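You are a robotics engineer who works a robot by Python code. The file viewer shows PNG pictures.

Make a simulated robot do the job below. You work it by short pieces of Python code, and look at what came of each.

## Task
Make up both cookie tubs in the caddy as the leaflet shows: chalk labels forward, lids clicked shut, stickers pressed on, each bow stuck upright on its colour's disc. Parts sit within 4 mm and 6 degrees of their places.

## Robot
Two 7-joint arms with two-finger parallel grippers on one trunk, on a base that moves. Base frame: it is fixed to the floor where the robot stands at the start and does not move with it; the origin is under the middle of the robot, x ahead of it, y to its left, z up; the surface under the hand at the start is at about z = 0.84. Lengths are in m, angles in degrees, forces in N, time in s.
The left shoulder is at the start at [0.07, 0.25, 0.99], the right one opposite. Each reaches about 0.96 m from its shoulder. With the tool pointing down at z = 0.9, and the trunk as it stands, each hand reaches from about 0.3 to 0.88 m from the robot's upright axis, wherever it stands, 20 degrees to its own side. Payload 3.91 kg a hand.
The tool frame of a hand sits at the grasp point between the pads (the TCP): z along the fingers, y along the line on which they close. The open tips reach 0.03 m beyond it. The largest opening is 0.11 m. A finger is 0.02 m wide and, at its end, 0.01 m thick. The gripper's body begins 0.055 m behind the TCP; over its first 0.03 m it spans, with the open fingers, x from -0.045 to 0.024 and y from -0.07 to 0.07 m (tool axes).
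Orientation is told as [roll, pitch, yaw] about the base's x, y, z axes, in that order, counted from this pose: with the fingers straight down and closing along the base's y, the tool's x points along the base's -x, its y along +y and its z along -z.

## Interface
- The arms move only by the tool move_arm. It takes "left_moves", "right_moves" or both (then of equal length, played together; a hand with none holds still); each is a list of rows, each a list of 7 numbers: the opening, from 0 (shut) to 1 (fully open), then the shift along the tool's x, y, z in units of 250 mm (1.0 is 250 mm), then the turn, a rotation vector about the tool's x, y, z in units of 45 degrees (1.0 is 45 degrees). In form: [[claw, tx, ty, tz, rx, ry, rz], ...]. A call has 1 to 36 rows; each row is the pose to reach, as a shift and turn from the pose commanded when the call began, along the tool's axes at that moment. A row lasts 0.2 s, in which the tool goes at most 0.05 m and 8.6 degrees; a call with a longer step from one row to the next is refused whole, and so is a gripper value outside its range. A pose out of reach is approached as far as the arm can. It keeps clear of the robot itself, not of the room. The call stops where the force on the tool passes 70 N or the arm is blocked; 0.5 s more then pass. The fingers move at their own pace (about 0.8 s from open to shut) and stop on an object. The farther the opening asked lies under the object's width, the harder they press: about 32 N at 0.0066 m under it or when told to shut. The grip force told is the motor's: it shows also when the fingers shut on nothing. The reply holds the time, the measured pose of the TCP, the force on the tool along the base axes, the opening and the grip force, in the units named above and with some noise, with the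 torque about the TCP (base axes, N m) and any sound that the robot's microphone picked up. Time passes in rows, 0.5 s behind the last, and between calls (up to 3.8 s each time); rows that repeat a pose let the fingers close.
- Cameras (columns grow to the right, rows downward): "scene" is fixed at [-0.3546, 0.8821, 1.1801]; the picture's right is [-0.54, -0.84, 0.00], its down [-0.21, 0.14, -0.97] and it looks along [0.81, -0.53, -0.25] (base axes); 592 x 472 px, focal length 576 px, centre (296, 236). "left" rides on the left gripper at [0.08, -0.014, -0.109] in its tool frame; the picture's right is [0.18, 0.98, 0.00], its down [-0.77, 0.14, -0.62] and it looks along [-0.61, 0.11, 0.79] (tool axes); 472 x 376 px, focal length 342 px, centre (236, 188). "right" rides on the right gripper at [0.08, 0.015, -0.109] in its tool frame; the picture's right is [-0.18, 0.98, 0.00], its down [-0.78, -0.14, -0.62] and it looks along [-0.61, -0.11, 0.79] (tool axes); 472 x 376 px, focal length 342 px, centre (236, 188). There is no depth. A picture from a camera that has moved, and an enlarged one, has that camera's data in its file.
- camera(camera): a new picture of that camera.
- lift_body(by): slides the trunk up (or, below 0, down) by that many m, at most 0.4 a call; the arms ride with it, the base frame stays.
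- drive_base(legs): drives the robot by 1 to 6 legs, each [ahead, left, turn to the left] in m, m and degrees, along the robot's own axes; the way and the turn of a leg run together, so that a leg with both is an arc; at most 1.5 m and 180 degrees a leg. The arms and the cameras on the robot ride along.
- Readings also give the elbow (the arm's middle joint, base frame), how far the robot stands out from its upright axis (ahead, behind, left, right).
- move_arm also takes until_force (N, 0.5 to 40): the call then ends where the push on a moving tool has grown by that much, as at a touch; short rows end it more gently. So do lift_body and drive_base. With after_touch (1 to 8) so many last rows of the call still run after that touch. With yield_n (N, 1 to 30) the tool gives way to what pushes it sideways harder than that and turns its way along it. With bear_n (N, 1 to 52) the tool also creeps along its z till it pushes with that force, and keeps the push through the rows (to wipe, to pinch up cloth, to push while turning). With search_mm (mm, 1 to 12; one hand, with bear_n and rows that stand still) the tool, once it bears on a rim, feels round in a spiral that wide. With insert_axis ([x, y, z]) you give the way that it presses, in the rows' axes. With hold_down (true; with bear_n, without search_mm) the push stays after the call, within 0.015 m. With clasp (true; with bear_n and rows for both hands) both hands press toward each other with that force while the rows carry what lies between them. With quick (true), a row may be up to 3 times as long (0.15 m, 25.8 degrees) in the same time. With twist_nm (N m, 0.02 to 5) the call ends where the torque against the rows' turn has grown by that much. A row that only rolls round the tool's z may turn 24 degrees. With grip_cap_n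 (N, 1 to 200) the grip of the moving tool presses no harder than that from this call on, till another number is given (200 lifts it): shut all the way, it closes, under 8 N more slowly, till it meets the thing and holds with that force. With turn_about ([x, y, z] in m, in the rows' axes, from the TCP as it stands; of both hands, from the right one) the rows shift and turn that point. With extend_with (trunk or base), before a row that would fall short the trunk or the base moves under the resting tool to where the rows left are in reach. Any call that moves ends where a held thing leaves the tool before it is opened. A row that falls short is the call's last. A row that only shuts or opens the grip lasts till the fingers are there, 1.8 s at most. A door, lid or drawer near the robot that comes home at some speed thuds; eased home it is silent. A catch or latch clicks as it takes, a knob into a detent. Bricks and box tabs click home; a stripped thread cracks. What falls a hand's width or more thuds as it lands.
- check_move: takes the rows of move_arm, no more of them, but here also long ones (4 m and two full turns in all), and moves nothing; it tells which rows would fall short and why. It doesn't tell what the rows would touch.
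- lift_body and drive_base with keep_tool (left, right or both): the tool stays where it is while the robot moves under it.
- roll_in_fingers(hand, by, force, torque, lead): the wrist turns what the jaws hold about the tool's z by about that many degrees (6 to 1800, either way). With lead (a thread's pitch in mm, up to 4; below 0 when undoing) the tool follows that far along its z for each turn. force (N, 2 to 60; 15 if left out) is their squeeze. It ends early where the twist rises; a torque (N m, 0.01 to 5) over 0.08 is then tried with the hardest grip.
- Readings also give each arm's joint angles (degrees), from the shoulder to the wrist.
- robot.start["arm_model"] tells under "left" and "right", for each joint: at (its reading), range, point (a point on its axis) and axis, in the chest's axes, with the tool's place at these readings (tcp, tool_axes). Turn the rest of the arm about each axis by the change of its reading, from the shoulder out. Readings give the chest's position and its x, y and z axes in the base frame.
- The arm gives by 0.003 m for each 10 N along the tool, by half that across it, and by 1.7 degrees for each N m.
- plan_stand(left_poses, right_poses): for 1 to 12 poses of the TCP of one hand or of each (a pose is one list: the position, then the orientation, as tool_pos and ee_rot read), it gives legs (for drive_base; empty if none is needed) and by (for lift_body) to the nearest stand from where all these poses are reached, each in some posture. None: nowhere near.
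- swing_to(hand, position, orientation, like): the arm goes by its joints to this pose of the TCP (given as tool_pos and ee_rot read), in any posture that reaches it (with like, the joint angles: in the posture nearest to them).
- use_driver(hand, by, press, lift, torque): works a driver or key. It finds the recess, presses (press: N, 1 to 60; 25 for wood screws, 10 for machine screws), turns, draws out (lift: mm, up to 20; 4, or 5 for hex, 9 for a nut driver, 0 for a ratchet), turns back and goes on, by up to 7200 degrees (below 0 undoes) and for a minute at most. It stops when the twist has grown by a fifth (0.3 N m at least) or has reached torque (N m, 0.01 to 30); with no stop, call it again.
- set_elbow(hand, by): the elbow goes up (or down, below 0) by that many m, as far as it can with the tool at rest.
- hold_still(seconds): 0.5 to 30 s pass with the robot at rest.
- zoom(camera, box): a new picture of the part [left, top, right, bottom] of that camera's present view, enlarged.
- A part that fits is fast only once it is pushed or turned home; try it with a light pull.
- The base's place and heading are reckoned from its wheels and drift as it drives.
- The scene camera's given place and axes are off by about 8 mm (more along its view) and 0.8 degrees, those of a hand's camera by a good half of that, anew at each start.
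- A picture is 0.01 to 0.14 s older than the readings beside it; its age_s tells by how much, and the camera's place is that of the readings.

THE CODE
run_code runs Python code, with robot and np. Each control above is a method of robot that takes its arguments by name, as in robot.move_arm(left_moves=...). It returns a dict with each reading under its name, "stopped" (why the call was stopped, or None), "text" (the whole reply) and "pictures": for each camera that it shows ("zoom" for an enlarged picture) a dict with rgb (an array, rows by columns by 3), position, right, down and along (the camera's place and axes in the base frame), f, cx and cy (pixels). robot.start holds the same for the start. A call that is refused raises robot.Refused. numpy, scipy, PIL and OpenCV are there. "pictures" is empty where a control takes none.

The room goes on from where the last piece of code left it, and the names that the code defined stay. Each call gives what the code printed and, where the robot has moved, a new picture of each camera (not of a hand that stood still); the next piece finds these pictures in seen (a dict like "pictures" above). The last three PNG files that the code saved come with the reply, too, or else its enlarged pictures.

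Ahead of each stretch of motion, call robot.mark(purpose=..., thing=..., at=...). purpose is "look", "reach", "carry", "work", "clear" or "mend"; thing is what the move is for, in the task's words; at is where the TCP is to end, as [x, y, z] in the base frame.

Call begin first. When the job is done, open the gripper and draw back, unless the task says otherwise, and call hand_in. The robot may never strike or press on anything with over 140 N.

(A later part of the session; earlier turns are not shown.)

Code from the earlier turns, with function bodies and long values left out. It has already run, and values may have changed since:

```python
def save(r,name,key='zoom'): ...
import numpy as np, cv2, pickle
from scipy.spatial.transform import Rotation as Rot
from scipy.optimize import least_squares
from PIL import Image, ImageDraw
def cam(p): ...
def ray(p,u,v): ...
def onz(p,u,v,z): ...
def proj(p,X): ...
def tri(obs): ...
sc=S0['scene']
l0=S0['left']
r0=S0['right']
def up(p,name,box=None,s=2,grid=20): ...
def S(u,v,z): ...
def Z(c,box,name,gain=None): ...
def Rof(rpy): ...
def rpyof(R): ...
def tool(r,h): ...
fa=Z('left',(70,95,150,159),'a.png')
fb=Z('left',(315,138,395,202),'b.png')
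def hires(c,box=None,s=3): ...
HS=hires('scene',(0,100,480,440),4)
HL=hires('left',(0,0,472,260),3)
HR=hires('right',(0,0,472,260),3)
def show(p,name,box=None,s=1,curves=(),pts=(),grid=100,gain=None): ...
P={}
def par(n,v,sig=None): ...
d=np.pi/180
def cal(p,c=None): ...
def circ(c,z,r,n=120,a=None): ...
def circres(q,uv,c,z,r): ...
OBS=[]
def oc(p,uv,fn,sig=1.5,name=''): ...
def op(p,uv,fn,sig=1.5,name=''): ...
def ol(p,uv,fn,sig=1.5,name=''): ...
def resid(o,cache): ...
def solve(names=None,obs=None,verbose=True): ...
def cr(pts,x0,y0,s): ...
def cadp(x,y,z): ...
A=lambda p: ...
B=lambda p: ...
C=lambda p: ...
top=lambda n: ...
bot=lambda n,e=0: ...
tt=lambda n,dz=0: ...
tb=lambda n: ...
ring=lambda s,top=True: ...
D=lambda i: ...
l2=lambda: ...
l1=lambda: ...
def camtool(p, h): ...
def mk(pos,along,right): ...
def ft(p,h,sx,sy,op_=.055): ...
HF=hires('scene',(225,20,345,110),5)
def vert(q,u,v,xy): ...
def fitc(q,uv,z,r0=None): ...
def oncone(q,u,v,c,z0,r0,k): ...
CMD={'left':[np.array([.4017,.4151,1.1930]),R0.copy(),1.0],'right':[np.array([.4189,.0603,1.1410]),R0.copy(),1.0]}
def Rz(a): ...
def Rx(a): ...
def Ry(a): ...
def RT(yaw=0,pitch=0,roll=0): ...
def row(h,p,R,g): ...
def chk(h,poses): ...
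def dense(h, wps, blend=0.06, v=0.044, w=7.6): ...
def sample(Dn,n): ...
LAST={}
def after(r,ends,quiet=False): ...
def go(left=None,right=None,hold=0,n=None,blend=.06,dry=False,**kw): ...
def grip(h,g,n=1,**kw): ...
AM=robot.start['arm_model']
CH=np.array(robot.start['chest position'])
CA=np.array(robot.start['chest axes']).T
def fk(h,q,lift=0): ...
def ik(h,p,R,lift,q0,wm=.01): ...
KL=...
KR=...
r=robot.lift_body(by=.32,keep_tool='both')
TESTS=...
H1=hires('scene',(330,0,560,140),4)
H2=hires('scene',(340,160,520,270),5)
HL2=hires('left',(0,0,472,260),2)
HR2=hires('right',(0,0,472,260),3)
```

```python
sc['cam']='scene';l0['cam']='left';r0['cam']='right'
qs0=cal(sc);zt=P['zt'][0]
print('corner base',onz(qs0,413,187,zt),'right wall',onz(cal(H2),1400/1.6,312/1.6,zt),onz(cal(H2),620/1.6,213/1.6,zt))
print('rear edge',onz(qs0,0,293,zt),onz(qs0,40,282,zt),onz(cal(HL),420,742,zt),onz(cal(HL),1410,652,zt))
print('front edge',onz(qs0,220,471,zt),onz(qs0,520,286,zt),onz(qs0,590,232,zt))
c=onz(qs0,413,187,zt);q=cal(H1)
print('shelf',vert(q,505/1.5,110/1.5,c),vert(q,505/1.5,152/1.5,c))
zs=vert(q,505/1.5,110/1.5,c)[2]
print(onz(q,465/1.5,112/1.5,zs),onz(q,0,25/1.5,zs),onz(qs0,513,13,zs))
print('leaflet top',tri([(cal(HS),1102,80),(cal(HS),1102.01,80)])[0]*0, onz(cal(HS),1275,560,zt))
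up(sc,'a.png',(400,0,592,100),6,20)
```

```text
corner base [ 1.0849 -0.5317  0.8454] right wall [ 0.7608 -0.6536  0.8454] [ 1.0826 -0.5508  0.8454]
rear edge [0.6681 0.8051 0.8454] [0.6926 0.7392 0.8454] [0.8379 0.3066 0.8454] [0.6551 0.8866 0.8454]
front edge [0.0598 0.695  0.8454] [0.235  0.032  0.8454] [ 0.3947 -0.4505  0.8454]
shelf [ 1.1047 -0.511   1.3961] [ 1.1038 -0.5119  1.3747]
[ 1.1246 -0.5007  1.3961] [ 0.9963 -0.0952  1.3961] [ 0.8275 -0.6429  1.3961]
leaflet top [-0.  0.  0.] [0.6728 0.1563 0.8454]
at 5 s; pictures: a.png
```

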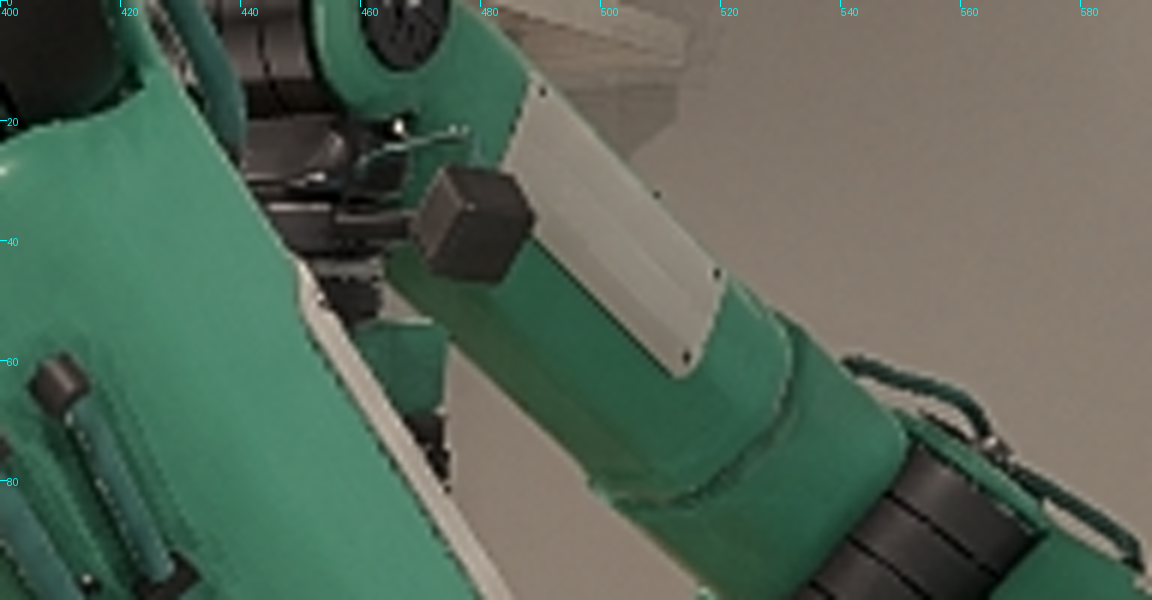

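```python
def noisy(p,n):
    p['id']='_'+n;par('_'+n,[0]*6,[.0008]*3+[.1*d]*3)
noisy(HL,'HL');noisy(HR,'HR')
def toolN(p,h):
    t,R=camtool(p,h)
    if p.get('id') in P:
        e=P[p['id']];o=np.array(p['position']);Q=Rot.from_rotvec(e[3:]).as_matrix();return o+e[:3]+Q@(t-o),Q@R
    return t,R
def ftn(p,h,sx,sy,op_=.055):
    def f():
        t,R=toolN(p,h);return t+R@np.array([sx*P['tip'][0],sy*op_,P['tip'][1]])
    return f
fa['id']=fb['id']='_HL'
OBS[:]=[o for o in OBS if o[5] not in('f','sf')]
op(fa,[(438,198)],ftn(fa,'left',1,-1),10,'f');op(fa,[(459,652)],ftn(fa,'left',-1,-1),10,'f');op(fb,[(440,152)],ftn(fa,'left',1,1),10,'f');op(fb,[(260,538)],ftn(fa,'left',-1,1),10,'f')
op(HR,[(366,422)],ftn(HR,'right',1,-1),3,'f');op(HR,[(408,520)],ftn(HR,'right',-1,-1),3,'f');op(HR,[(1080,309)],ftn(HR,'right',1,1),3,'f');op(HR,[(1074,420)],ftn(HR,'right',-1,1),3,'f')
op(HF,[(155,399)],ftn(HL,'left',1,1),2,'sf');op(HF,[(435,394.5)],ftn(HL,'left',-1,-1),2,'sf');op(HF,[(471.5,396)],ftn(HL,'left',1,-1),2,'sf')
op(H1,[(556/1.5,770/1.5)],ftn(HR,'right',1,1),2,'sf');op(H1,[(763/1.5,754/1.5)],ftn(HR,'right',-1,-1),2,'sf');op(H1,[(811/1.5,758/1.5)],ftn(HR,'right',1,-1),2,'sf')
E=lambda p:np.array(p)/1.6
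oc(H2,E([(585,470),(983,490),(760,437),(820,522),(680,510),(930,513),(900,451)]),ring(-1),name='rR');oc(H2,E([(700,596),(820,605),(930,596),(979,572)]),ring(-1,False),2,name='rRb')
op(H2,E([(1139,565)]),lambda:cadp(-D(4),-D(5),D(3)),2,'fr');op(H2,E([(1139,606)]),lambda:cadp(-D(4),-D(5),0),2,'frb')
solve();print(P['_HL'],P['_HR'])
nS=np.array([np.cos(17.5*d),np.sin(17.5*d),0]);sS=nS@[.8275,-.643,0]
def shelfgap(h,q,lift=.32):
    t,R,pts=fk(h,q,lift);X=[pts[3]+(pts[5]-pts[3])*a for a in np.linspace(0,1,8)]
    return min(np.hypot(max(sS-nS@x,0),max(1.39-x[2],0))-.06 for x in X)
def rimgrip(c,th,z,r,side,tilt):
    yaw=th-90 if side>0 else th-270
    return np.array([c[0]+r*np.cos(th*d),c[1]+r*np.sin(th*d),z]),RT(yaw,0,-side*tilt)
gW,RW=rimgrip(P['slW'],287.6,P['zb'][0]+P['sl'][0]+.005,.055,-1,3.6)
pre=gW-RW[:,2]*.06;print(gW,pre,rpyof(RW))
qa=np.array(LAST['left_joint angles'])
for q0 in ([45,55,-50,100,70,-90,20],[70,55,-75,100,80,-80,20]):
    qb,e,m,el=ik('left',pre,RW,.32,np.array(q0,float));print(qb,e,m,el)
    for a in np.linspace(0,1,6):
        qq=qa+(qb-qa)*a;t,R,pts=fk('left',qq,.32);print('  ',t,np.round(rpyof(R)),round(shelfgap('left',qq),3))
print(chk('right',[((.41,-.28,1.05),RT(52,-40))]))
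```

```text
scene [-0.0003 -0.0029  0.0026  0.0022 -0.0007  0.0073] +- [0.0029 0.002  0.0041 0.0017 0.0029 0.0017]
left [ 0.0025 -0.0032  0.0017 -0.0064  0.0015 -0.0036] +- [0.0007 0.0008 0.0009 0.0029 0.0035 0.0024]
right [-0.0017  0.001  -0.0028 -0.0006 -0.0011  0.0046] +- [0.0008 0.0009 0.001  0.0042 0.0038 0.0028]
zt [0.8469] +- [0.0018]
zb [0.8522] +- [0.0019]
slW [0.4982 0.5818] +- [0.0014 0.0016]
slB [0.54   0.4497] +- [0.0014 0.0013]
sl [0.1142 0.0537 0.0473] +- [0.0006 0.0003 0.0003]
tubB [0.5819 0.3179] +- [0.0016 0.0014]
tubA [0.4575 0.7133] +- [0.0018 0.0021]
tub [0.1225 0.0577 0.0456] +- [0.0007 0.0004 0.0006]
cad [ 0.5513 -0.0299  0.1698] +- [0.0016 0.0017 0.0034]
cadd [0.0767 0.0562 0.0369 0.0128 0.0734 0.1514 0.0734] +- [0.0004 0.0003 0.0007 0.0007 0.0006 0.0008 0.0009]
lid1 [0.3813 0.4528] +- [0.0013 0.0014]
lid2 [0.4266 0.2919 0.0122] +- [0.0012 0.0013 0.0009]
lidr [0.0591] +- [0.0004]
bW [0.4483 0.5713 0.9123] +- [0.0014 0.0016 0.0017]
bB [0.4897 0.4393 0.9122] +- [0.0014 0.0013 0.0018]
b2W [0.4522 0.5639 0.8877] +- [0.0015 0.0016 0.0018]
b2B [0.4938 0.4318 0.8874] +- [0.0015 0.0014 0.0019]
lfB [0.4969 0.476  0.8942] +- [0.0015 0.0014 0.0018]
tip [0.0096 0.0301] +- [0.0002 0.0009]
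big: [('slW', 'left', np.float64(4.2)), ('slBb', 'left', np.float64(4.1)), ('tubBb', 'left', np.float64(6.0)), ('rL', 'right', np.float64(3.2)), ('lid2', 'left', np.float64(5.3))] rms 0.6624463969726183
[-0.0003 -0.0014 -0.0002 -0.0006  0.0003 -0.0009] [ 0.0002  0.0015  0.0001  0.0007 -0.0001  0.0004]
[0.5148 0.5294 0.9714] [0.5159 0.5258 1.0313] [ 3.6  0.  17.6]
[ 57.2016  76.2867 -64.3795  99.4651  78.8593 -87.2195  39.6415] 0.0006002638058873964 27.780516938193145 [0.1703 0.6331 1.2565]
   [0.3996 0.4121 1.1946] [0. 0. 0.] 0.031
   [0.4147 0.4689 1.1739] [-2. -2.  9.] 0.01
   [0.4294 0.5082 1.139 ] [-3. -2. 15.] 0.014
   [0.4501 0.5279 1.0975] [-3. -1. 18.] 0.044
   [0.4791 0.5314 1.0586] [-1. -0. 19.] 0.08
   [0.5159 0.5258 1.0313] [ 4. -0. 18.] 0.102
[ 70.54    77.2561 -80.3203  99.4661  81.4779 -83.8345  40.2299] 3.434719801911129e-05 31.16548920212476 [0.1736 0.6346 1.2775]
   [0.3996 0.4121 1.1946] [0. 0. 0.] 0.031
   [0.4117 0.4712 1.1717] [-2. -2. 10.] 0.012
   [0.4252 0.5089 1.1334] [-4. -2. 16.] 0.02
   [0.4468 0.525  1.0898] [-5. -0. 19.] 0.052
   [0.4778 0.5265 1.0524] [-2.  0. 19.] 0.084
   [0.5159 0.5258 1.0313] [ 4. -0. 18.] 0.096
every row is in reach
at 5 s; pictures: scene
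```

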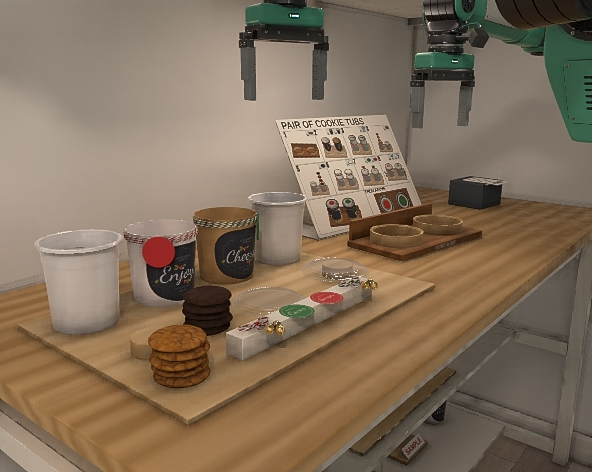

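```python
r=robot.set_elbow(hand='left',by=-.2);after(r,{'left':tuple(CMD['left'])});print(r['left_elbow'])
TESTS['slW']=[((.42,.45,1.08),RT(10)),(pre,RW),(gW,RW),((.43,.48,1.05),RW),((.45,.1,1.05),RW),((.548,-.008,1.05),RT(10,0,3.6)),((.548,-.008,.975),RT(10,0,3.6))]
for n,ps in TESTS.items(): print(n,chk('left',ps))
```

```text
left pos [0.4025 0.4167 1.1936] rot [-0.2, 0.1, 0.1] err mm [0.8 1.6 0.6] [-0.2  0.1  0.1] F [0.0, -0.6, -0.4] T [-0.02, -0.01, -0.02] open 0.1103 grip 0.1 q [-57.9, 94.6, 70.6, 127.9, 99.8, -98.4, 42.8]
clock: 7.6 | left hand out of reach, approached as far as the arm can: row 1 | stopped: None
[0.1163, 0.6491, 1.3269]
slW left hand would fall short: row 5, 6, 7 (row 5: the arm would meet the other arm; short by 0.078 m and 0.0 degrees; another posture of the arm reaches the last pose; with extend_with the robot looks for a place from which the rows are in reach)
tub left hand would fall short: row 2, 3 (row 2: joint 1, 2 at its end (1 is at the shoulder); short by 0.204 m and 0.0 degrees; another posture of the arm reaches the last pose; with extend_with the robot looks for a place from which the rows are in reach)
cook every row is in reach
bar left hand would fall short: row 5, 6 (row 5: joint 4 at its end (1 is at the shoulder); short by 0.33 m and 62.0 degrees; another posture of the arm reaches the last pose; with extend_with the robot looks for a place from which the rows are in reach)
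at 8 s; pictures: scene
```

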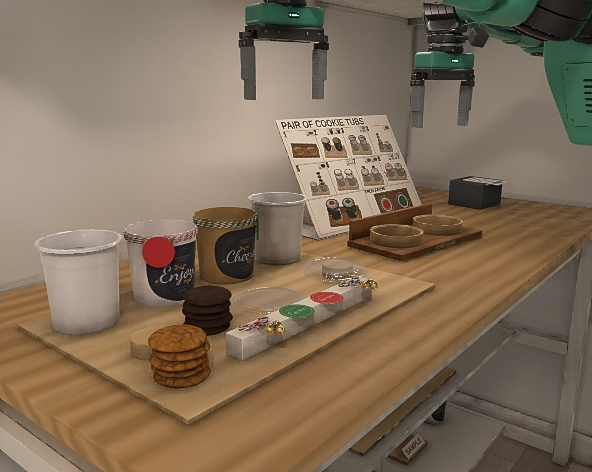

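```python
qa=np.array(LAST['left_joint angles'])
for tgt in (pre,np.array([.47,.515,1.05])):
  for q0 in ([45,55,-50,100,70,-90,20],[70,55,-75,100,80,-80,20]):
    qb,e,m,el=ik('left',tgt,RW,.32,np.array(q0,float));print(qb,e,m,el)
    for a in np.linspace(0,1,6):
        qq=qa+(qb-qa)*a;t,R,pts=fk('left',qq,.32);print('  ',t,np.round(rpyof(R)),round(shelfgap('left',qq),3))
```

```text
[ 57.2016  76.2867 -64.3795  99.4651  78.8593 -87.2195  39.6415] 0.0006002638058873964 27.780516938193145 [0.1703 0.6331 1.2565]
   [0.3994 0.4121 1.1989] [-0.  0.  0.] 0.031
   [0.4146 0.4624 1.1752] [-1. -0.  9.] 0.007
   [0.4294 0.4989 1.1382] [-2. -0. 16.] 0.012
   [0.4507 0.5164 1.0945] [-3.  1. 19.] 0.046
   [0.4806 0.5204 1.0552] [-1.  1. 19.] 0.085
   [0.5159 0.5258 1.0313] [ 4. -0. 18.] 0.102
[ 70.54    77.2561 -80.3203  99.4661  81.4779 -83.8345  40.2299] 3.434719801911129e-05 31.16548920212476 [0.1736 0.6346 1.2775]
   [0.3994 0.4121 1.1989] [-0.  0.  0.] 0.031
   [0.4145 0.4598 1.1728] [-1. -0.  9.] 0.008
   [0.4303 0.4927 1.1334] [-3.  1. 15.] 0.016
   [0.453  0.5067 1.0887] [-4.  2. 18.] 0.052
   [0.4832 0.5111 1.0509] [-2.  2. 19.] 0.087
   [0.5159 0.5258 1.0313] [ 4. -0. 18.] 0.096
[ 62.0622  83.0712 -70.4133 108.7766  81.6371 -85.7871  43.3218] 4.506818589076773e-05 29.212876953291584 [0.1334 0.6436 1.2847]
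   [0.3994 0.4121 1.1989] [-0.  0.  0.] 0.031
   [0.4102 0.4492 1.1768] [ 0. -0.  7.] 0.014
   [0.4202 0.478  1.1462] [-1.  0. 13.] 0.014
   [0.4333 0.4954 1.1107] [-1.  0. 16.] 0.035
   [0.4505 0.5046 1.0765] [ 0.  1. 18.] 0.064
   [0.47  0.515 1.05 ] [ 4. -0. 18.] 0.088
[ 65.364   83.1978 -74.0213 108.7769  81.9183 -85.3462  43.3859] 3.797067276557445e-05 29.653813889642024 [0.1339 0.6437 1.2874]
   [0.3994 0.4121 1.1989] [-0.  0.  0.] 0.031
   [0.4102 0.449  1.1765] [ 0. -0.  7.] 0.014
   [0.4202 0.4775 1.1456] [-1.  0. 13.] 0.015
   [0.4334 0.4944 1.11  ] [-1.  0. 16.] 0.036
   [0.4508 0.5035 1.076 ] [ 0.  1. 17.] 0.065
   [0.47  0.515 1.05 ] [ 4. -0. 18.] 0.087
at 8 s; pictures: none, as the robot has not moved
```

```python
robot.mark(purpose='reach',thing='white Enjoy sleeve',at=list(gW))
L=[((.42,.47,1.09),RT(12),.16)];Rr=[((.41,-.28,1.05),RT(52,-40),1)]
go(left=L,right=Rr,dry=True)
r=go(left=L,right=Rr)
qa=np.array(LAST['left_joint angles'])
qb,e,m,el=ik('left',pre,RW,.32,np.array([65,70,-70,100,80,-85,40.]));print(qb,e,m,el)
for a in np.linspace(0,1,6):
    qq=qa+(qb-qa)*a;t,R,pts=fk('left',qq,.32);print('  ',t,np.round(rpyof(R)),round(shelfgap('left',qq),3))
```

```text
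11 every row is in reach
left pos [0.4183 0.4697 1.0914] rot [0.0, 0.0, 11.8] err mm [-1.7 -0.3  1.4] [ 0.   0.  -0.2] F [1.0, 0.1, 0.5] T [0.0, 0.04, 0.0] open 0.0179 grip 0.0 q [-61.0, 90.7, 56.3, 121.7, 87.7, -85.8, 44.2]
right pos [ 0.4102 -0.2815  1.0524] rot [0.1, -40.0, 51.6] err mm [ 0.2 -1.5  2.4] [ 0.   0.1 -0.3] F [0.2, 0.0, 0.5] T [0.01, -0.01, 0.02] open 0.11 grip 0.0 q [72.5, 88.1, -95.5, 138.5, 70.7, -35.5, 1.8]
clock: 10.9 | left joints allow a turn about the tool's z of: [210.0, -120.0] | right joints allow a turn about the tool's z of: [170.0, -170.0] | stopped: None
[ 70.5411  77.2561 -80.3215  99.4661  81.4781 -83.8343  40.2299] 3.434503969687151e-05 31.165735528082294 [0.1736 0.6346 1.2775]
   [0.4179 0.4682 1.0931] [ 0. -0. 12.] 0.061
   [0.4225 0.5011 1.0773] [-1.  0. 17.] 0.07
   [0.4333 0.5166 1.0548] [-2.  1. 20.] 0.087
   [0.4544 0.5179 1.0339] [-3.  2. 21.] 0.106
   [0.4839 0.5159 1.0237] [-1.  2. 19.] 0.111
   [0.5159 0.5258 1.0313] [ 4. -0. 18.] 0.096
at 11 s; pictures: scene, right, left
```

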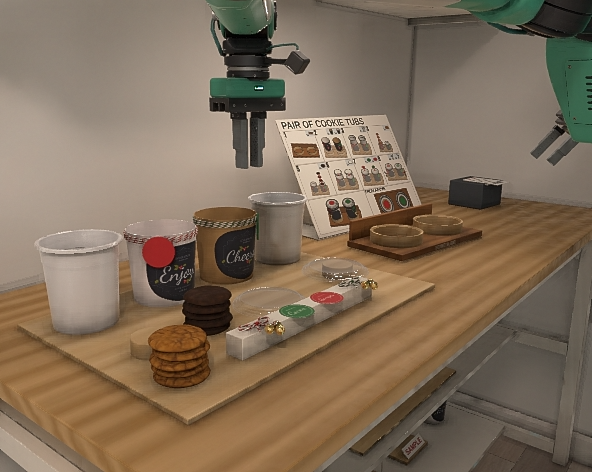

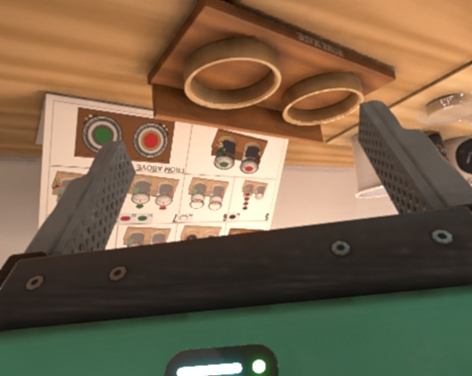

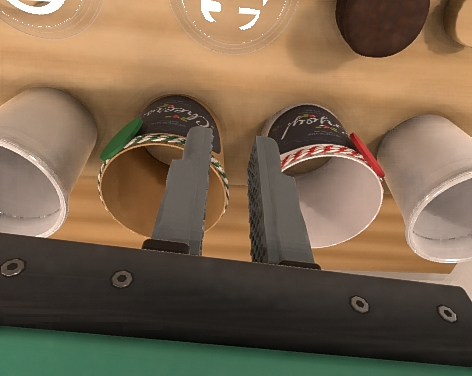

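```python
LF=hires('right',(40,90,290,235),6);im=LF['rgb'][::-1,::-1];Image.fromarray(im).save('a.png')
HR3=hires('right',(135,0,472,160),4);show(HR3,'b.png')
HL3=hires('left',(0,0,472,270),3);show(HL3,'c.png')
```

```text
at 11 s; pictures: a.png, b.png, c.png
```

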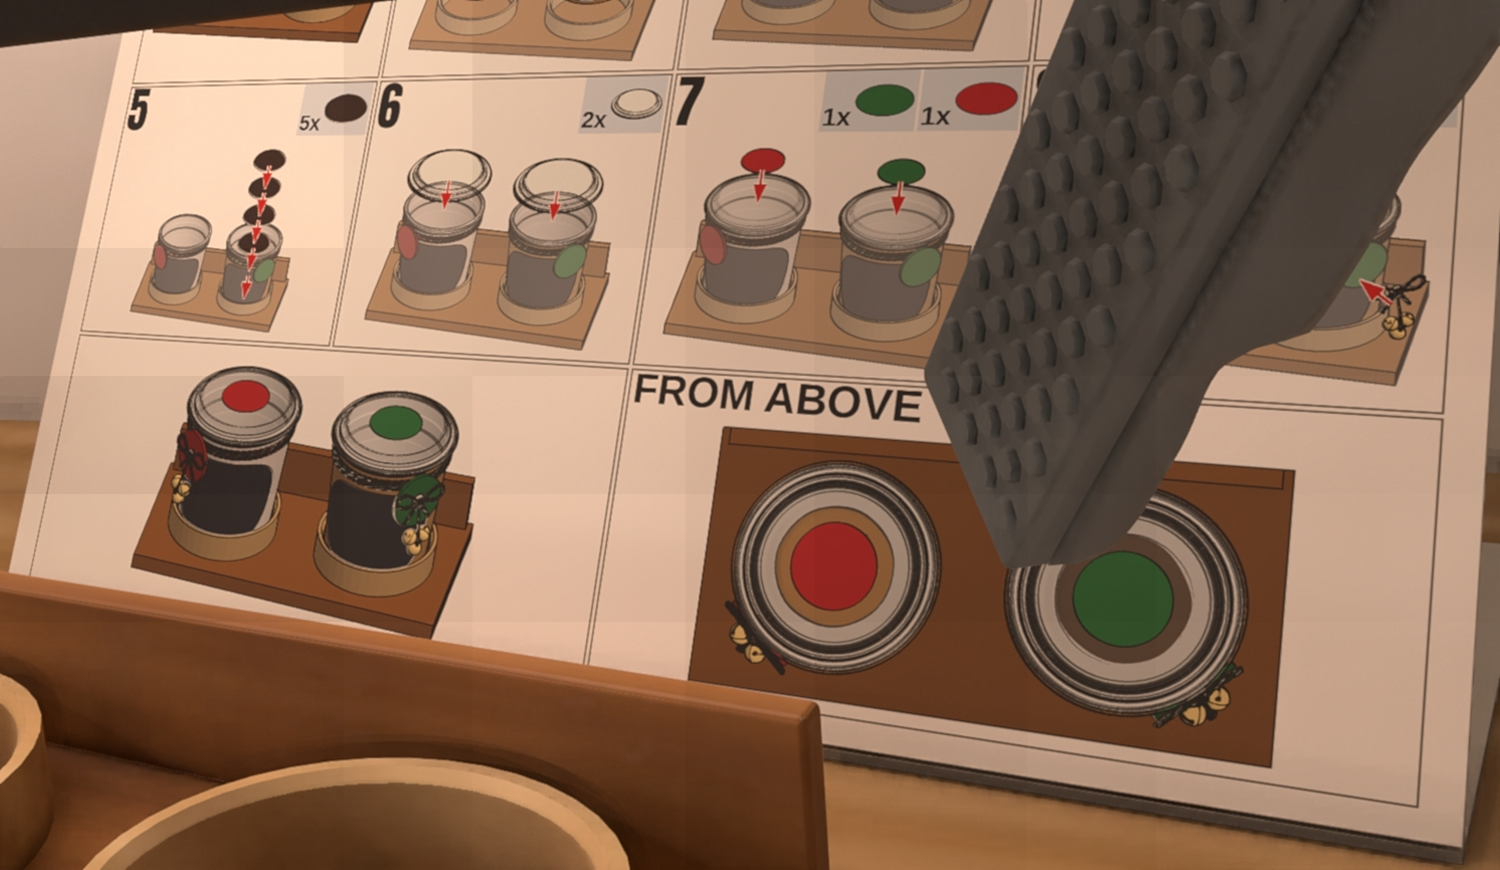

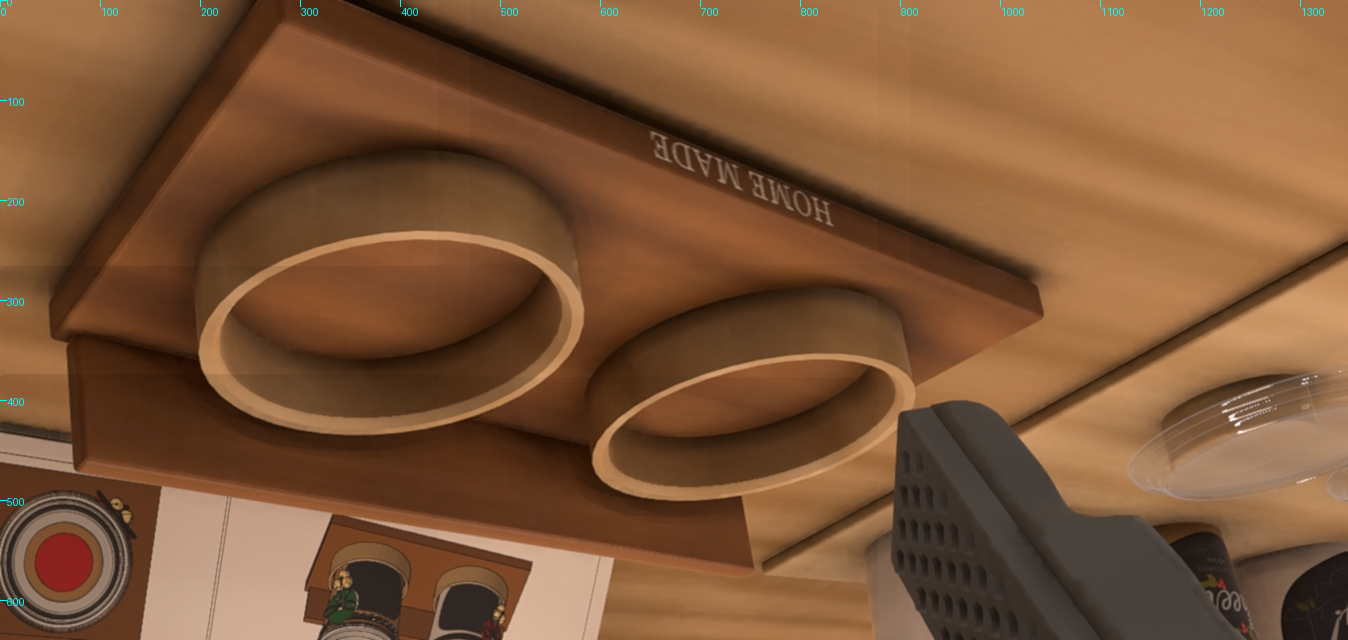

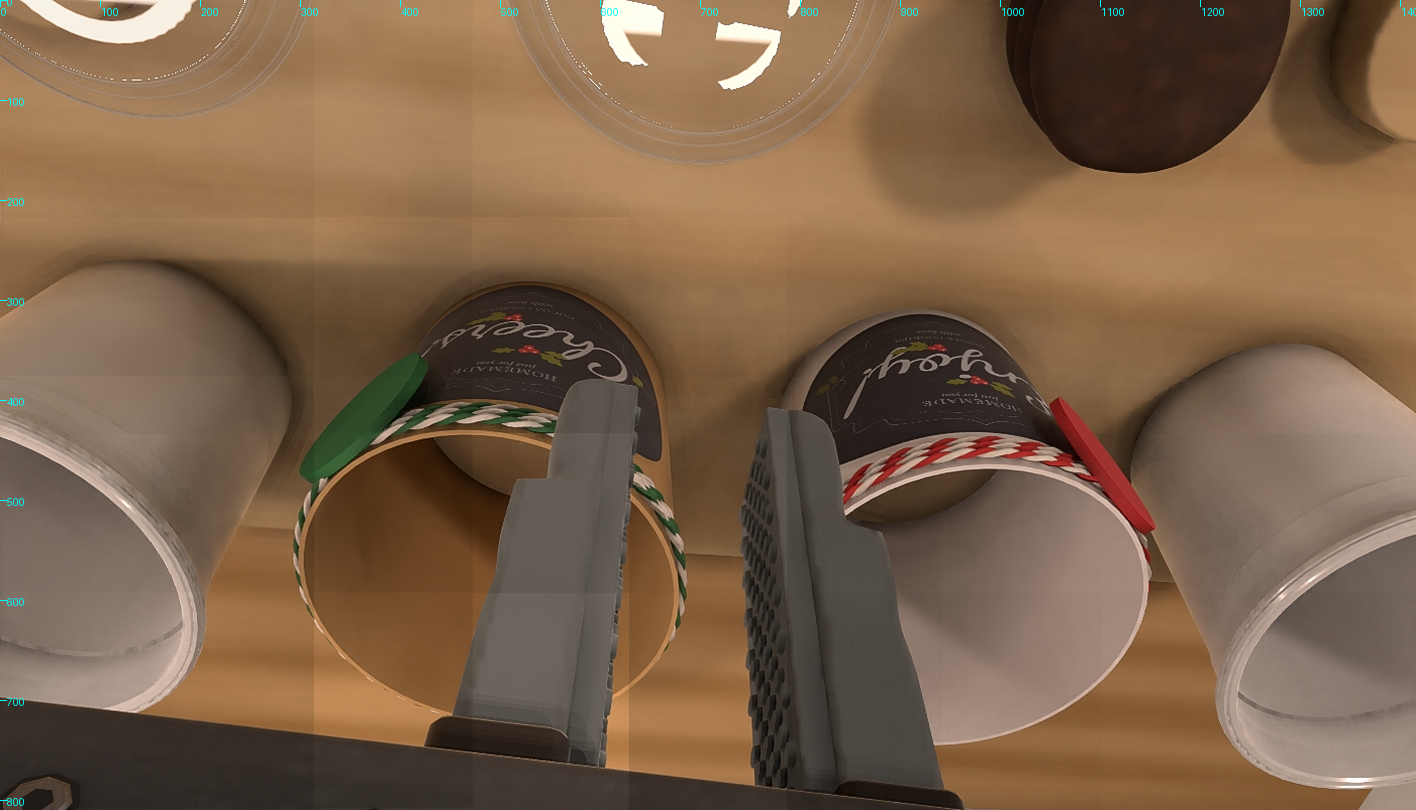

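```python
noisy(HR3,'HR3');noisy(HL3,'HL3')
oc(HR3,[(199,350),(583,312),(425,231),(350,435),(280,263),(530,251),(480,413),(240,408)],ring(-1),name='rR3');oc(HR3,[(592,459),(916,392),(825,353),(690,501),(700,371),(820,476)],ring(1),name='rL3')
op(HR3,[(286,22)],lambda:cadp(-D(4),-D(5),D(3)),3,'fr3');op(HR3,[(1044,315)],lambda:cadp(-D(4),D(5),D(3)),3,'fl3');op(HR3,[(53,338)],lambda:cadp(D(6),-D(5),D(3)),3,'br3')
oc(HL3,[(302,555),(470,432),(360,458),(677,600),(650,510),(350,658),(420,704),(630,683)],top('slB'),name='slB3');oc(HL3,[(990,466),(1146,590),(950,742),(1100,497),(1070,705),(880,489)],top('slW'),name='slW3')
oc(HL3,[(525,281),(450,310),(610,315)],bot('slB'),2,'slBb3');oc(HL3,[(920,310),(830,340)],bot('slW'),2,'slWb3')
for n,uv in dict(bB=(529,349),b2B=(514,317),lfB=(637,381),bW=(979,380),b2W=(938,347)).items(): op(HL3,[uv],(lambda n=n:P[n]),1.5,n)
oc(HL3,[(703,164),(560,100),(850,98),(893,10)],l1,2,'lid1');oc(HL3,[(160,117),(40,88),(270,65)],l2,2,'lid2')
oc(HL3,[(205,615),(170,690),(100,462)],tt('tubB',.002),2.5,'tubB3');oc(HL3,[(1216,700),(1350,788),(1300,562)],tt('tubA',.002),2.5,'tubA3')
solve();print(P['_HL'],P['_HL3'],P['_HR'],P['_HR3'])
gW,RW=rimgrip(P['slW'],287.6,P['zb'][0]+P['sl'][0]+.005,.055,-1,3.6);pre=gW-RW[:,2]*.065
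def swing(h,p,R,like):
    r=robot.swing_to(hand=h,position=list(map(float,p)),orientation=list(map(float,rpyof(R))),like=list(map(float,like)));return after(r,{h:(np.array(p),R,CMD[h][2])})
r=swing('left',pre,RW,qb)
HL4=hires('left',(60,0,472,270),2);q=cal(HL4)
show(HL4,'a.png',s=1.6,curves=[proj(q,circ(*top('slW')())),proj(q,circ(*top('slB')())),proj(q,circ(*bot('slW')()))])
TESTS['slW']=[(gW,RW),((.43,.48,1.05),RW),((.45,.1,1.05),RW),((.548,-.008,1.05),RT(10,0,3.6)),((.548,-.008,.975),RT(10,0,3.6))]
for n,ps in TESTS.items(): print(n,chk('left',ps))
```

```text
scene [ 0.0011 -0.0023 -0.0043  0.0036  0.0014  0.0093] +- [0.0025 0.0018 0.0028 0.0016 0.0024 0.0015]
left [ 0.0023 -0.0029  0.0014 -0.0083  0.0002 -0.0032] +- [0.0006 0.0007 0.0009 0.0025 0.0031 0.0021]
right [-0.0015  0.0014 -0.0029 -0.0023 -0.0007  0.0082] +- [0.0006 0.0007 0.0009 0.0027 0.0026 0.0022]
zt [0.8439] +- [0.0012]
zb [0.8492] +- [0.0012]
slW [0.4989 0.5841] +- [0.001 0.001]
slB [0.5409 0.4514] +- [0.0009 0.0008]
sl [0.1151 0.0541 0.0475] +- [0.0004 0.0002 0.0002]
tubB [0.5832 0.3184] +- [0.0011 0.0009]
tubA [0.4576 0.7164] +- [0.0013 0.0013]
tub [0.123  0.0582 0.046 ] +- [0.0006 0.0003 0.0005]
cad [ 0.5542 -0.0327  0.1732] +- [0.001  0.0008 0.0026]
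cadd [0.0775 0.0567 0.0371 0.0127 0.0742 0.1528 0.0736] +- [0.0002 0.0002 0.0007 0.0007 0.0004 0.0004 0.0008]
lid1 [0.3817 0.4542] +- [0.001  0.0009]
lid2 [0.4277 0.2911 0.0122] +- [0.001  0.0008 0.0009]
lidr [0.0593] +- [0.0004]
bW [0.4484 0.5734 0.9099] +- [0.001  0.001  0.0013]
bB [0.4903 0.4407 0.9099] +- [0.001  0.0008 0.0013]
b2W [0.4522 0.566  0.8851] +- [0.001  0.001  0.0013]
b2B [0.4942 0.4332 0.8849] +- [0.001  0.0009 0.0014]
lfB [0.4976 0.4774 0.8915] +- [0.001  0.0009 0.0013]
tip [0.0096 0.0302] +- [0.0002 0.0009]
big: [('slW', 'left', np.float64(4.4)), ('slBb', 'left', np.float64(3.3)), ('tubBb', 'left', np.float64(5.8)), ('rL', 'right', np.float64(3.2)), ('lid2', 'left', np.float64(6.0)), ('rL3', 'right', np.float64(4.1)), ('slB3', 'left', np.float64(5.1)), ('slBb3', 'left', np.float64(6.6)), ('tubA3', 'left', np.float64(6.2))] rms 0.768813080100204
[-0.0001 -0.0005 -0.0003 -0.0007 -0.0001 -0.0005] [-0.0001 -0.0006  0.0004  0.0001  0.0005 -0.0003] [ 0.0009  0.0004 -0.0001 -0.0006 -0.0018 -0.0001] [-0.0006  0.0007 -0.0001 -0.0009  0.0009  0.0018]
left pos [0.5157 0.528  1.0345] rot [3.5, 0.1, 17.8] err mm [-1.1  0.2  0.3] [-0.1  0.1  0.2] F [0.4, -0.3, 0.5] T [-0.01, 0.03, -0.01] open 0.0179 grip 0.0 q [-67.1, 105.3, 49.4, 99.7, 90.1, -73.2, 41.1]
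clock: 16.4 | stopped: None
slW left hand would fall short: row 3, 4, 5 (row 3: joint 1, 2 at its end (1 is at the shoulder); short by 0.059 m and 0.0 degrees; another posture of the arm reaches the last pose; with extend_with the robot looks for a place from which the rows are in reach)
tub left hand would fall short: row 2, 3 (row 2: joint 1, 2 at its end (1 is at the shoulder); short by 0.204 m and 0.0 degrees; another posture of the arm reaches the last pose; with extend_with the robot looks for a place from which the rows are in reach)
cook left hand would fall short: row 4, 5 (row 4: joint 1, 2 at its end (1 is at the shoulder); short by 0.122 m and 3.0 degrees; another posture of the arm reaches the last pose; with extend_with the robot looks for a place from which the rows are in reach)
bar left hand would fall short: row 5, 6 (row 5: joint 4 at its end (1 is at the shoulder); short by 0.329 m and 62.0 degrees; another posture of the arm reaches the last pose; with extend_with the robot looks for a place from which the rows are in reach)
at 16 s; pictures: scene, left, a.png
```

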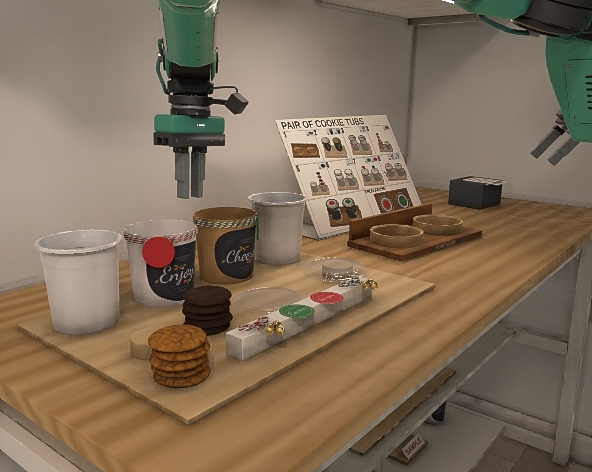

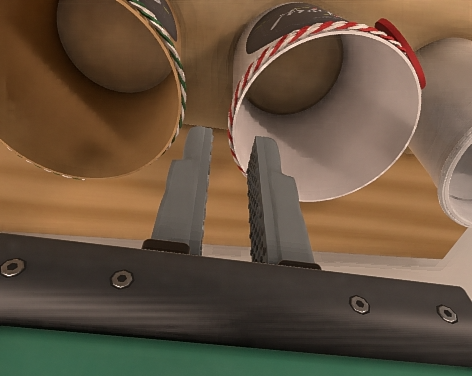

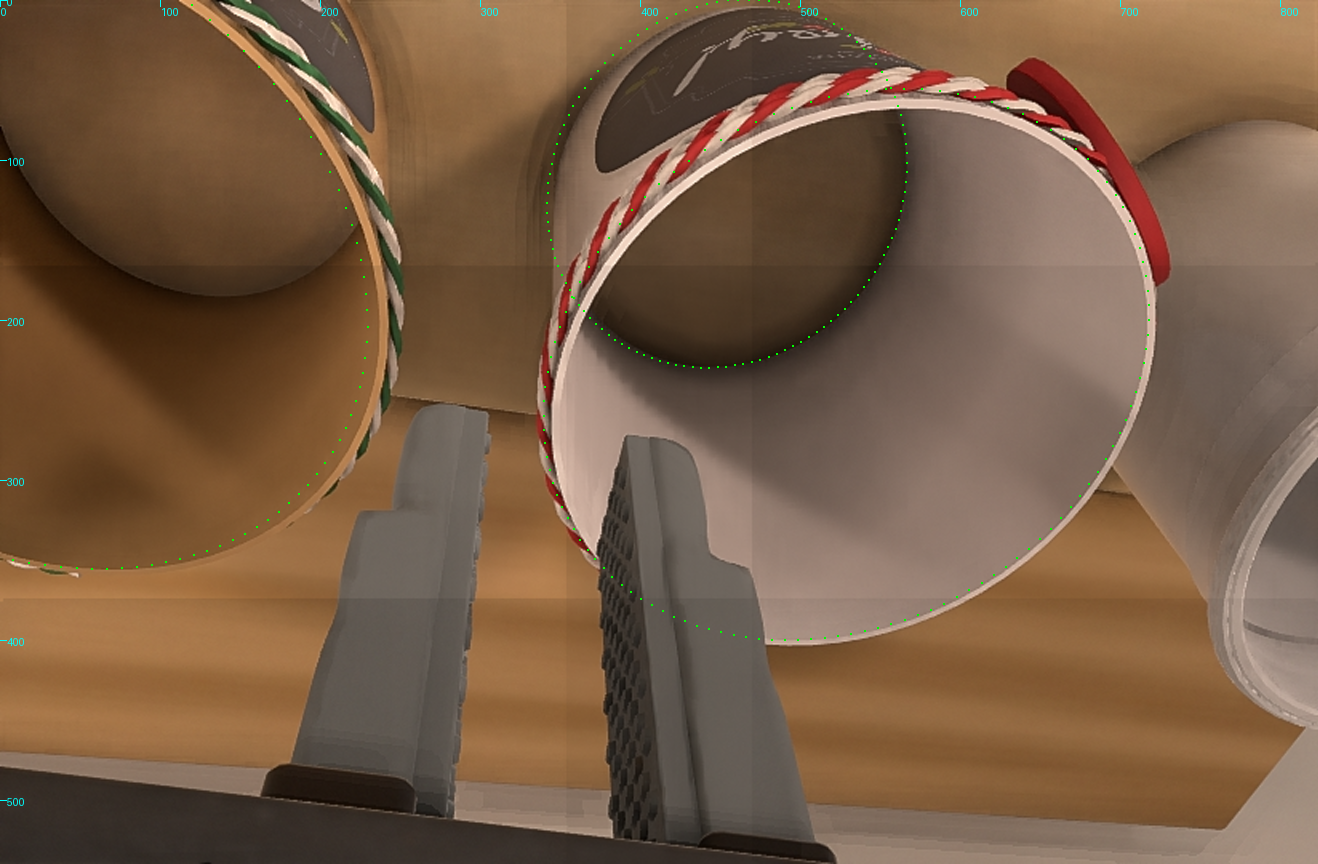

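```python
print(LAST['text'])
end=[((.47,.15,1.05),RT(12,0,3.6)),((.548,-.008,1.05),RT(10,0,3.6)),((.565,-.106,1.05),RT(10,0,3.6))]
for via in [(.44,.50,1.05),(.42,.47,1.03),(.40,.47,1.03),(.38,.45,1.05),(.35,.45,1.05),(.35,.40,1.05),(.40,.40,1.03),(.42,.47,1.10),(.38,.5,1.08),(.33,.5,1.05)]:
    print(via,chk('left',[(gW,RW),(gW+[0,0,.03],RW),(via,RW)]+end)[:130])
```

```text
clock: 16.4
left_tool_pos: [0.5157, 0.528, 1.0345]
left_ee_rot: [3.5, 0.1, 17.8]
left_force: [0.4, -0.3, 0.5]
left_torque: [-0.01, 0.03, -0.01]
left_opening: 0.0179
left_grasp_force: 0.0
left_joint angles: [-67.1, 105.3, 49.4, 99.7, 90.1, -73.2, 41.1]
left_elbow: [0.1843, 0.6346, 1.3455]
right_tool_pos: [0.4092, -0.2812, 1.052]
right_ee_rot: [0.0, -39.8, 52.1]
right_force: [0.5, -0.3, 0.0]
right_torque: [-0.01, -0.01, 0.01]
right_opening: 0.11
right_grasp_force: 0.1
right_joint angles: [74.5, 88.2, -97.7, 138.4, 71.3, -35.3, 0.8]
right_elbow: [0.099, -0.6479, 1.2991]
trunk travel left (down, up): [-0.744, 0.196]
robot x, y, heading: [0.0002, -0.0024, -0.1]
stands out: [0.572, 0.29, 0.707, 0.722]
chest position: [0.0043, 0.0004, 1.31]
chest axes: [[1.0, 0.0, -0.0024], [0.0, 1.0, -0.0003], [0.0024, 0.0003, 1.0]]
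(0.44, 0.5, 1.05) left hand would fall short: row 4, 5, 6 (row 4: joint 1, 2 at its end (1 is at the shoulder); short by 0.013 m and 0.0 degrees; an
(0.42, 0.47, 1.03) left hand would fall short: row 4, 5, 6 (row 4: joint 1, 2 at its end (1 is at the shoulder); short by 0.013 m and 0.0 degrees; an
(0.4, 0.47, 1.03) left hand would fall short: row 4, 5, 6 (row 4: joint 1, 2 at its end (1 is at the shoulder); short by 0.013 m and 0.0 degrees; an
(0.38, 0.45, 1.05) left hand would fall short: row 4, 5, 6 (row 4: joint 1, 2 at its end (1 is at the shoulder); short by 0.012 m and 0.0 degrees; an
(0.35, 0.45, 1.05) left hand would fall short: row 4, 5, 6 (row 4: joint 1, 2 at its end (1 is at the shoulder); short by 0.012 m and 0.0 degrees; an
(0.35, 0.4, 1.05) left hand would fall short: row 4, 5, 6 (row 4: joint 1, 2 at its end (1 is at the shoulder); short by 0.012 m and 0.0 degrees; an
(0.4, 0.4, 1.03) left hand would fall short: row 4, 5, 6 (row 4: joint 1, 2 at its end (1 is at the shoulder); short by 0.013 m and 0.0 degrees; an
(0.42, 0.47, 1.1) left hand would fall short: row 4, 5, 6 (row 4: joint 1, 2 at its end (1 is at the shoulder); short by 0.011 m and 0.0 degrees; an
(0.38, 0.5, 1.08) left hand would fall short: row 4, 5, 6 (row 4: joint 1, 2 at its end (1 is at the shoulder); short by 0.01 m and 0.0 degrees; ano
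(0.33, 0.5, 1.05) left hand would fall short: row 4, 5, 6 (row 4: joint 1, 2 at its end (1 is at the shoulder); short by 0.011 m and 0.0 degrees; an
at 16 s; pictures: scene
```

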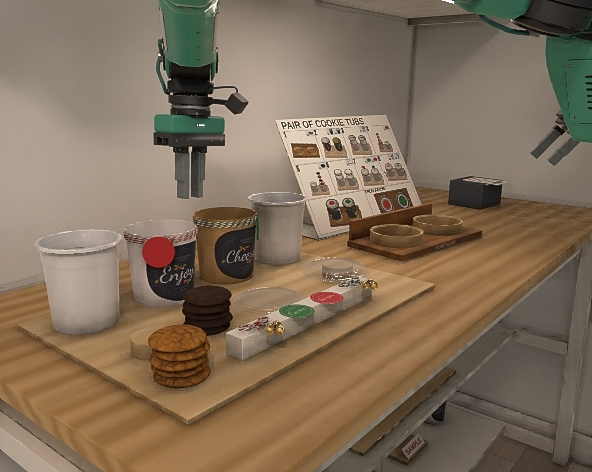

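```python
r=go(left=[(gW,RW,.16,.6)])
r=grip('left',0,grip_cap_n=20)
q=Z('scene',(105,170,265,298),'a.png')
```

```text
left pos [0.5141 0.5323 0.9688] rot [3.5, 0.1, 17.8] err mm [-1.4  0.6 -0.5] [-0.1  0.1  0.2] F [0.0, 0.3, -0.2] T [0.03, -0.01, 0.02] open 0.0179 grip 0.0 q [-62.7, 113.1, 30.0, 96.5, 94.9, -57.1, 41.0]
clock: 17.8 | left joints allow a turn about the tool's z of: [210.0, -130.0] | stopped: None
left pos [0.5147 0.5326 0.9704] rot [3.6, 0.2, 17.8] err mm [-0.8  0.9  1.1] [-0.1  0.2  0.2] F [0.5, 0.0, -0.2] T [0.05, 0.08, -0.04] open 0.0044 grip 27.0 q [-62.7, 113.1, 30.0, 96.5, 94.9, -57.3, 41.0]
clock: 18.5 | left joints allow a turn about the tool's z of: [210.0, -130.0] | stopped: None
at 19 s; pictures: scene, left, a.png
```

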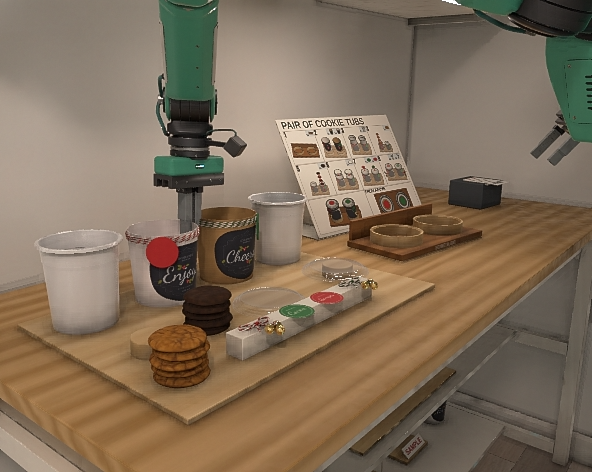

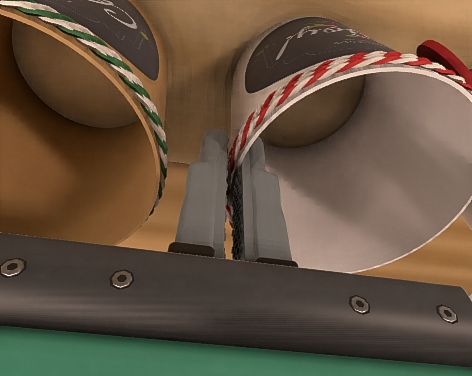

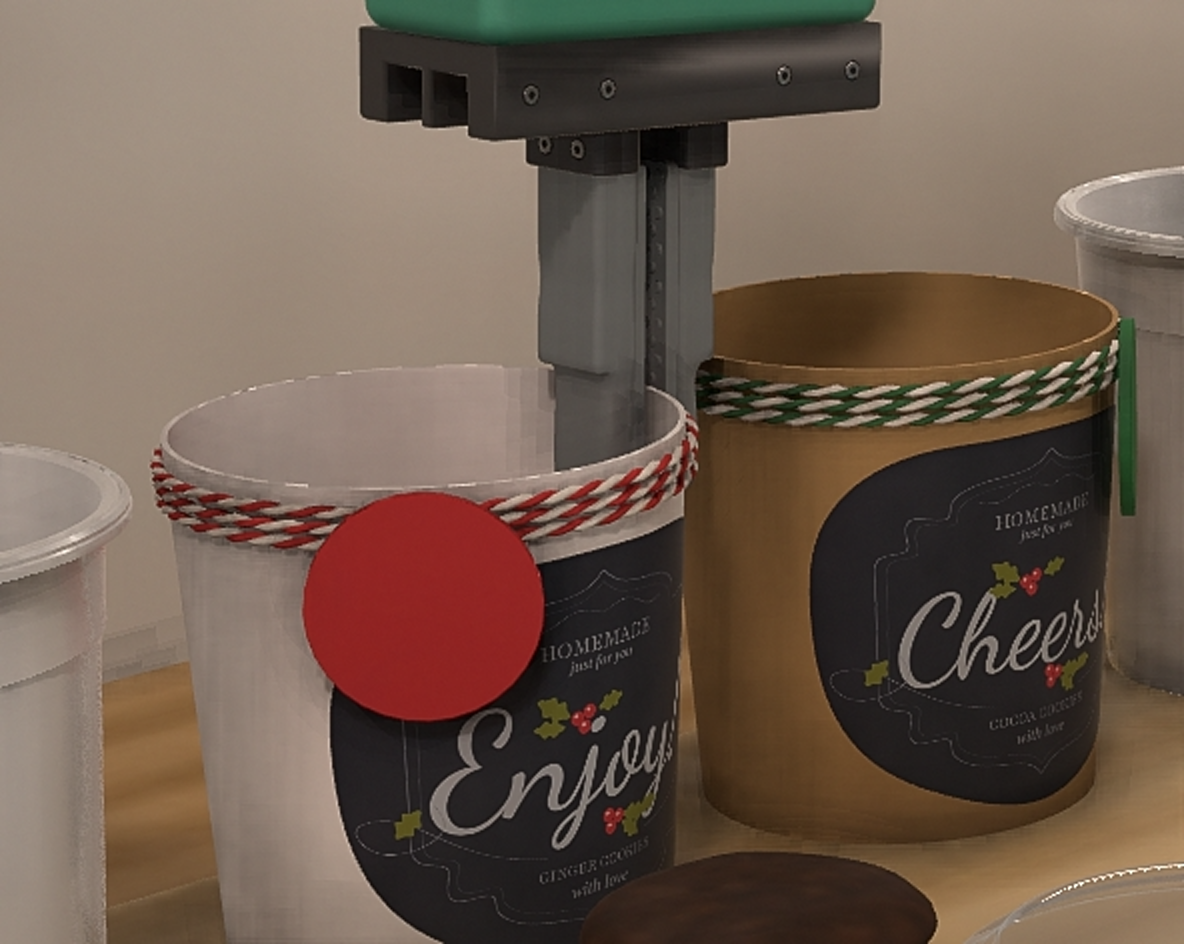

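```python
robot.mark(purpose='carry',thing='white Enjoy sleeve',at=[.55,-.008,.977])
RWc=RT(12,0,3.6)
r=go(left=[(gW+[0,0,.085],RW,0,.7),((.418,.465,1.07),RWc,0,.7)],blend=.04)
print(r['left_elbow'])
```

```text
left pos [0.4183 0.4648 1.0714] rot [3.6, -0.2, 12.1] err mm [ 0.3 -0.2  1.4] [ 0.  -0.2  0.1] F [-0.6, -0.2, -0.5] T [0.01, -0.03, -0.01] open 0.0044 grip 18.9 q [-30.7, 96.5, 19.2, 122.8, 85.7, -79.7, 48.3]
clock: 20.6 | left joints allow a turn about the tool's z of: [220.0, -120.0] | stopped: None
[0.1143, 0.6489, 1.3427]
at 21 s; pictures: scene, left
```

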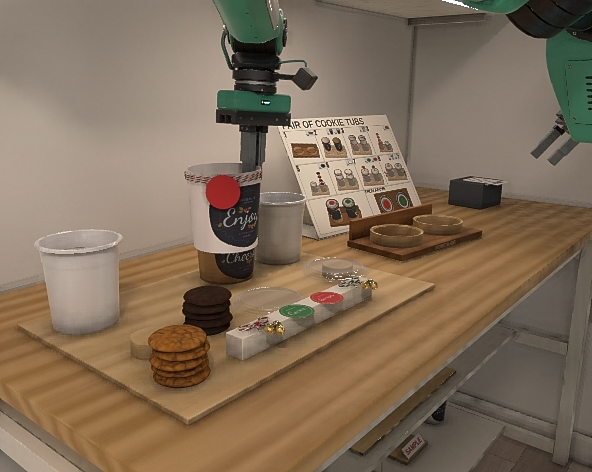

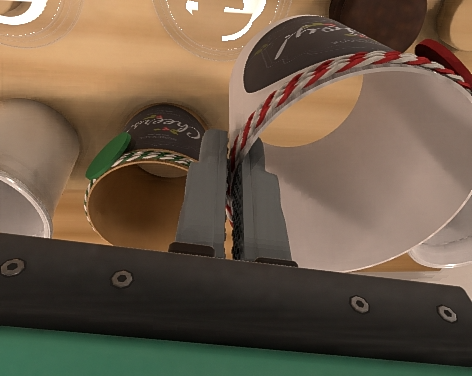

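```python
qa=np.array(LAST['left_joint angles']);t,R,pts=fk('left',qa,.32);print(t,pts[3])
a1=np.array(AM['left']['axis'][0])
def a3(q2):
    m=AM['left'];return Rot.from_rotvec(np.array(m['axis'][1])*np.radians(q2-m['at'][1])).apply(m['axis'][2])
print([(q2,round(np.degrees(np.arccos(abs(a3(q2)@a1)/np.linalg.norm(a3(q2))/np.linalg.norm(a1))),2)) for q2 in (88,89,90,91,92)])
def f(x):
    q=np.r_[-8,90,x[:5]];a,B,_=fk('left',q,.32);return np.r_[(a-t-[x[5],0,0])*10,Rot.from_matrix(B@R.T).as_rotvec()]
s=least_squares(f,np.r_[qa[2:],0],x_scale=[30]*5+[.05]);print(s.x,s.cost)
```

```text
[0.4167 0.4631 1.0728] [0.1138 0.6455 1.3451]
[(88, np.float64(2.0)), (89, np.float64(1.0)), (90, np.float64(0.0)), (91, np.float64(1.0)), (92, np.float64(2.0))]
[ -0.2252 125.346   82.5473 -85.8037  47.8996  -0.0172] 6.18661161209961e-25
at 21 s; pictures: none, as the robot has not moved
```

```python
r=go(left=[(CMD['left'][0]+[-.0175,0,0],None,0,.5)]);print(r['left_elbow'])
if abs(r['left_joint angles'][0]+8)<25 or r['left_joint angles'][1]<92.5:
    r=robot.set_elbow(hand='left',by=-.17);after(r,{'left':tuple(CMD['left'])});print(r['left_elbow'])
print(chk('left',end))
```

```text
left pos [0.3997 0.4644 1.0703] rot [3.6, -0.4, 12.0] err mm [-0.8 -0.6  0.3] [ 0.1 -0.4  0. ] F [-0.4, -0.1, 0.1] T [0.01, -0.04, -0.02] open 0.0044 grip 18.9 q [-27.3, 89.8, 19.2, 125.4, 82.4, -85.9, 47.9]
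clock: 21.5 | left joints allow a turn about the tool's z of: [220.0, -120.0] | stopped: None
[0.0884, 0.6493, 1.3059]
left pos [0.4    0.4645 1.0702] rot [3.8, -0.2, 12.1] err mm [-0.5 -0.5  0.2] [ 0.2 -0.2  0.1] F [0.1, 0.2, 0.5] T [-0.04, -0.06, -0.02] open 0.0044 grip 18.9 q [-27.4, 89.9, 19.2, 125.4, 82.4, -85.9, 48.0]
clock: 22.0 | left hand out of reach, approached as far as the arm can: row 1 | stopped: None
[0.0876, 0.6496, 1.3048]
left hand would fall short: row 1, 2, 3 (row 1: joint 1, 2 at its end (1 is at the shoulder); short by 0.015 m and 0.0 degrees; another posture of the arm reaches the last pose; with extend_with the robot looks for a place from which the rows are in reach)
at 22 s; pictures: scene, left
```

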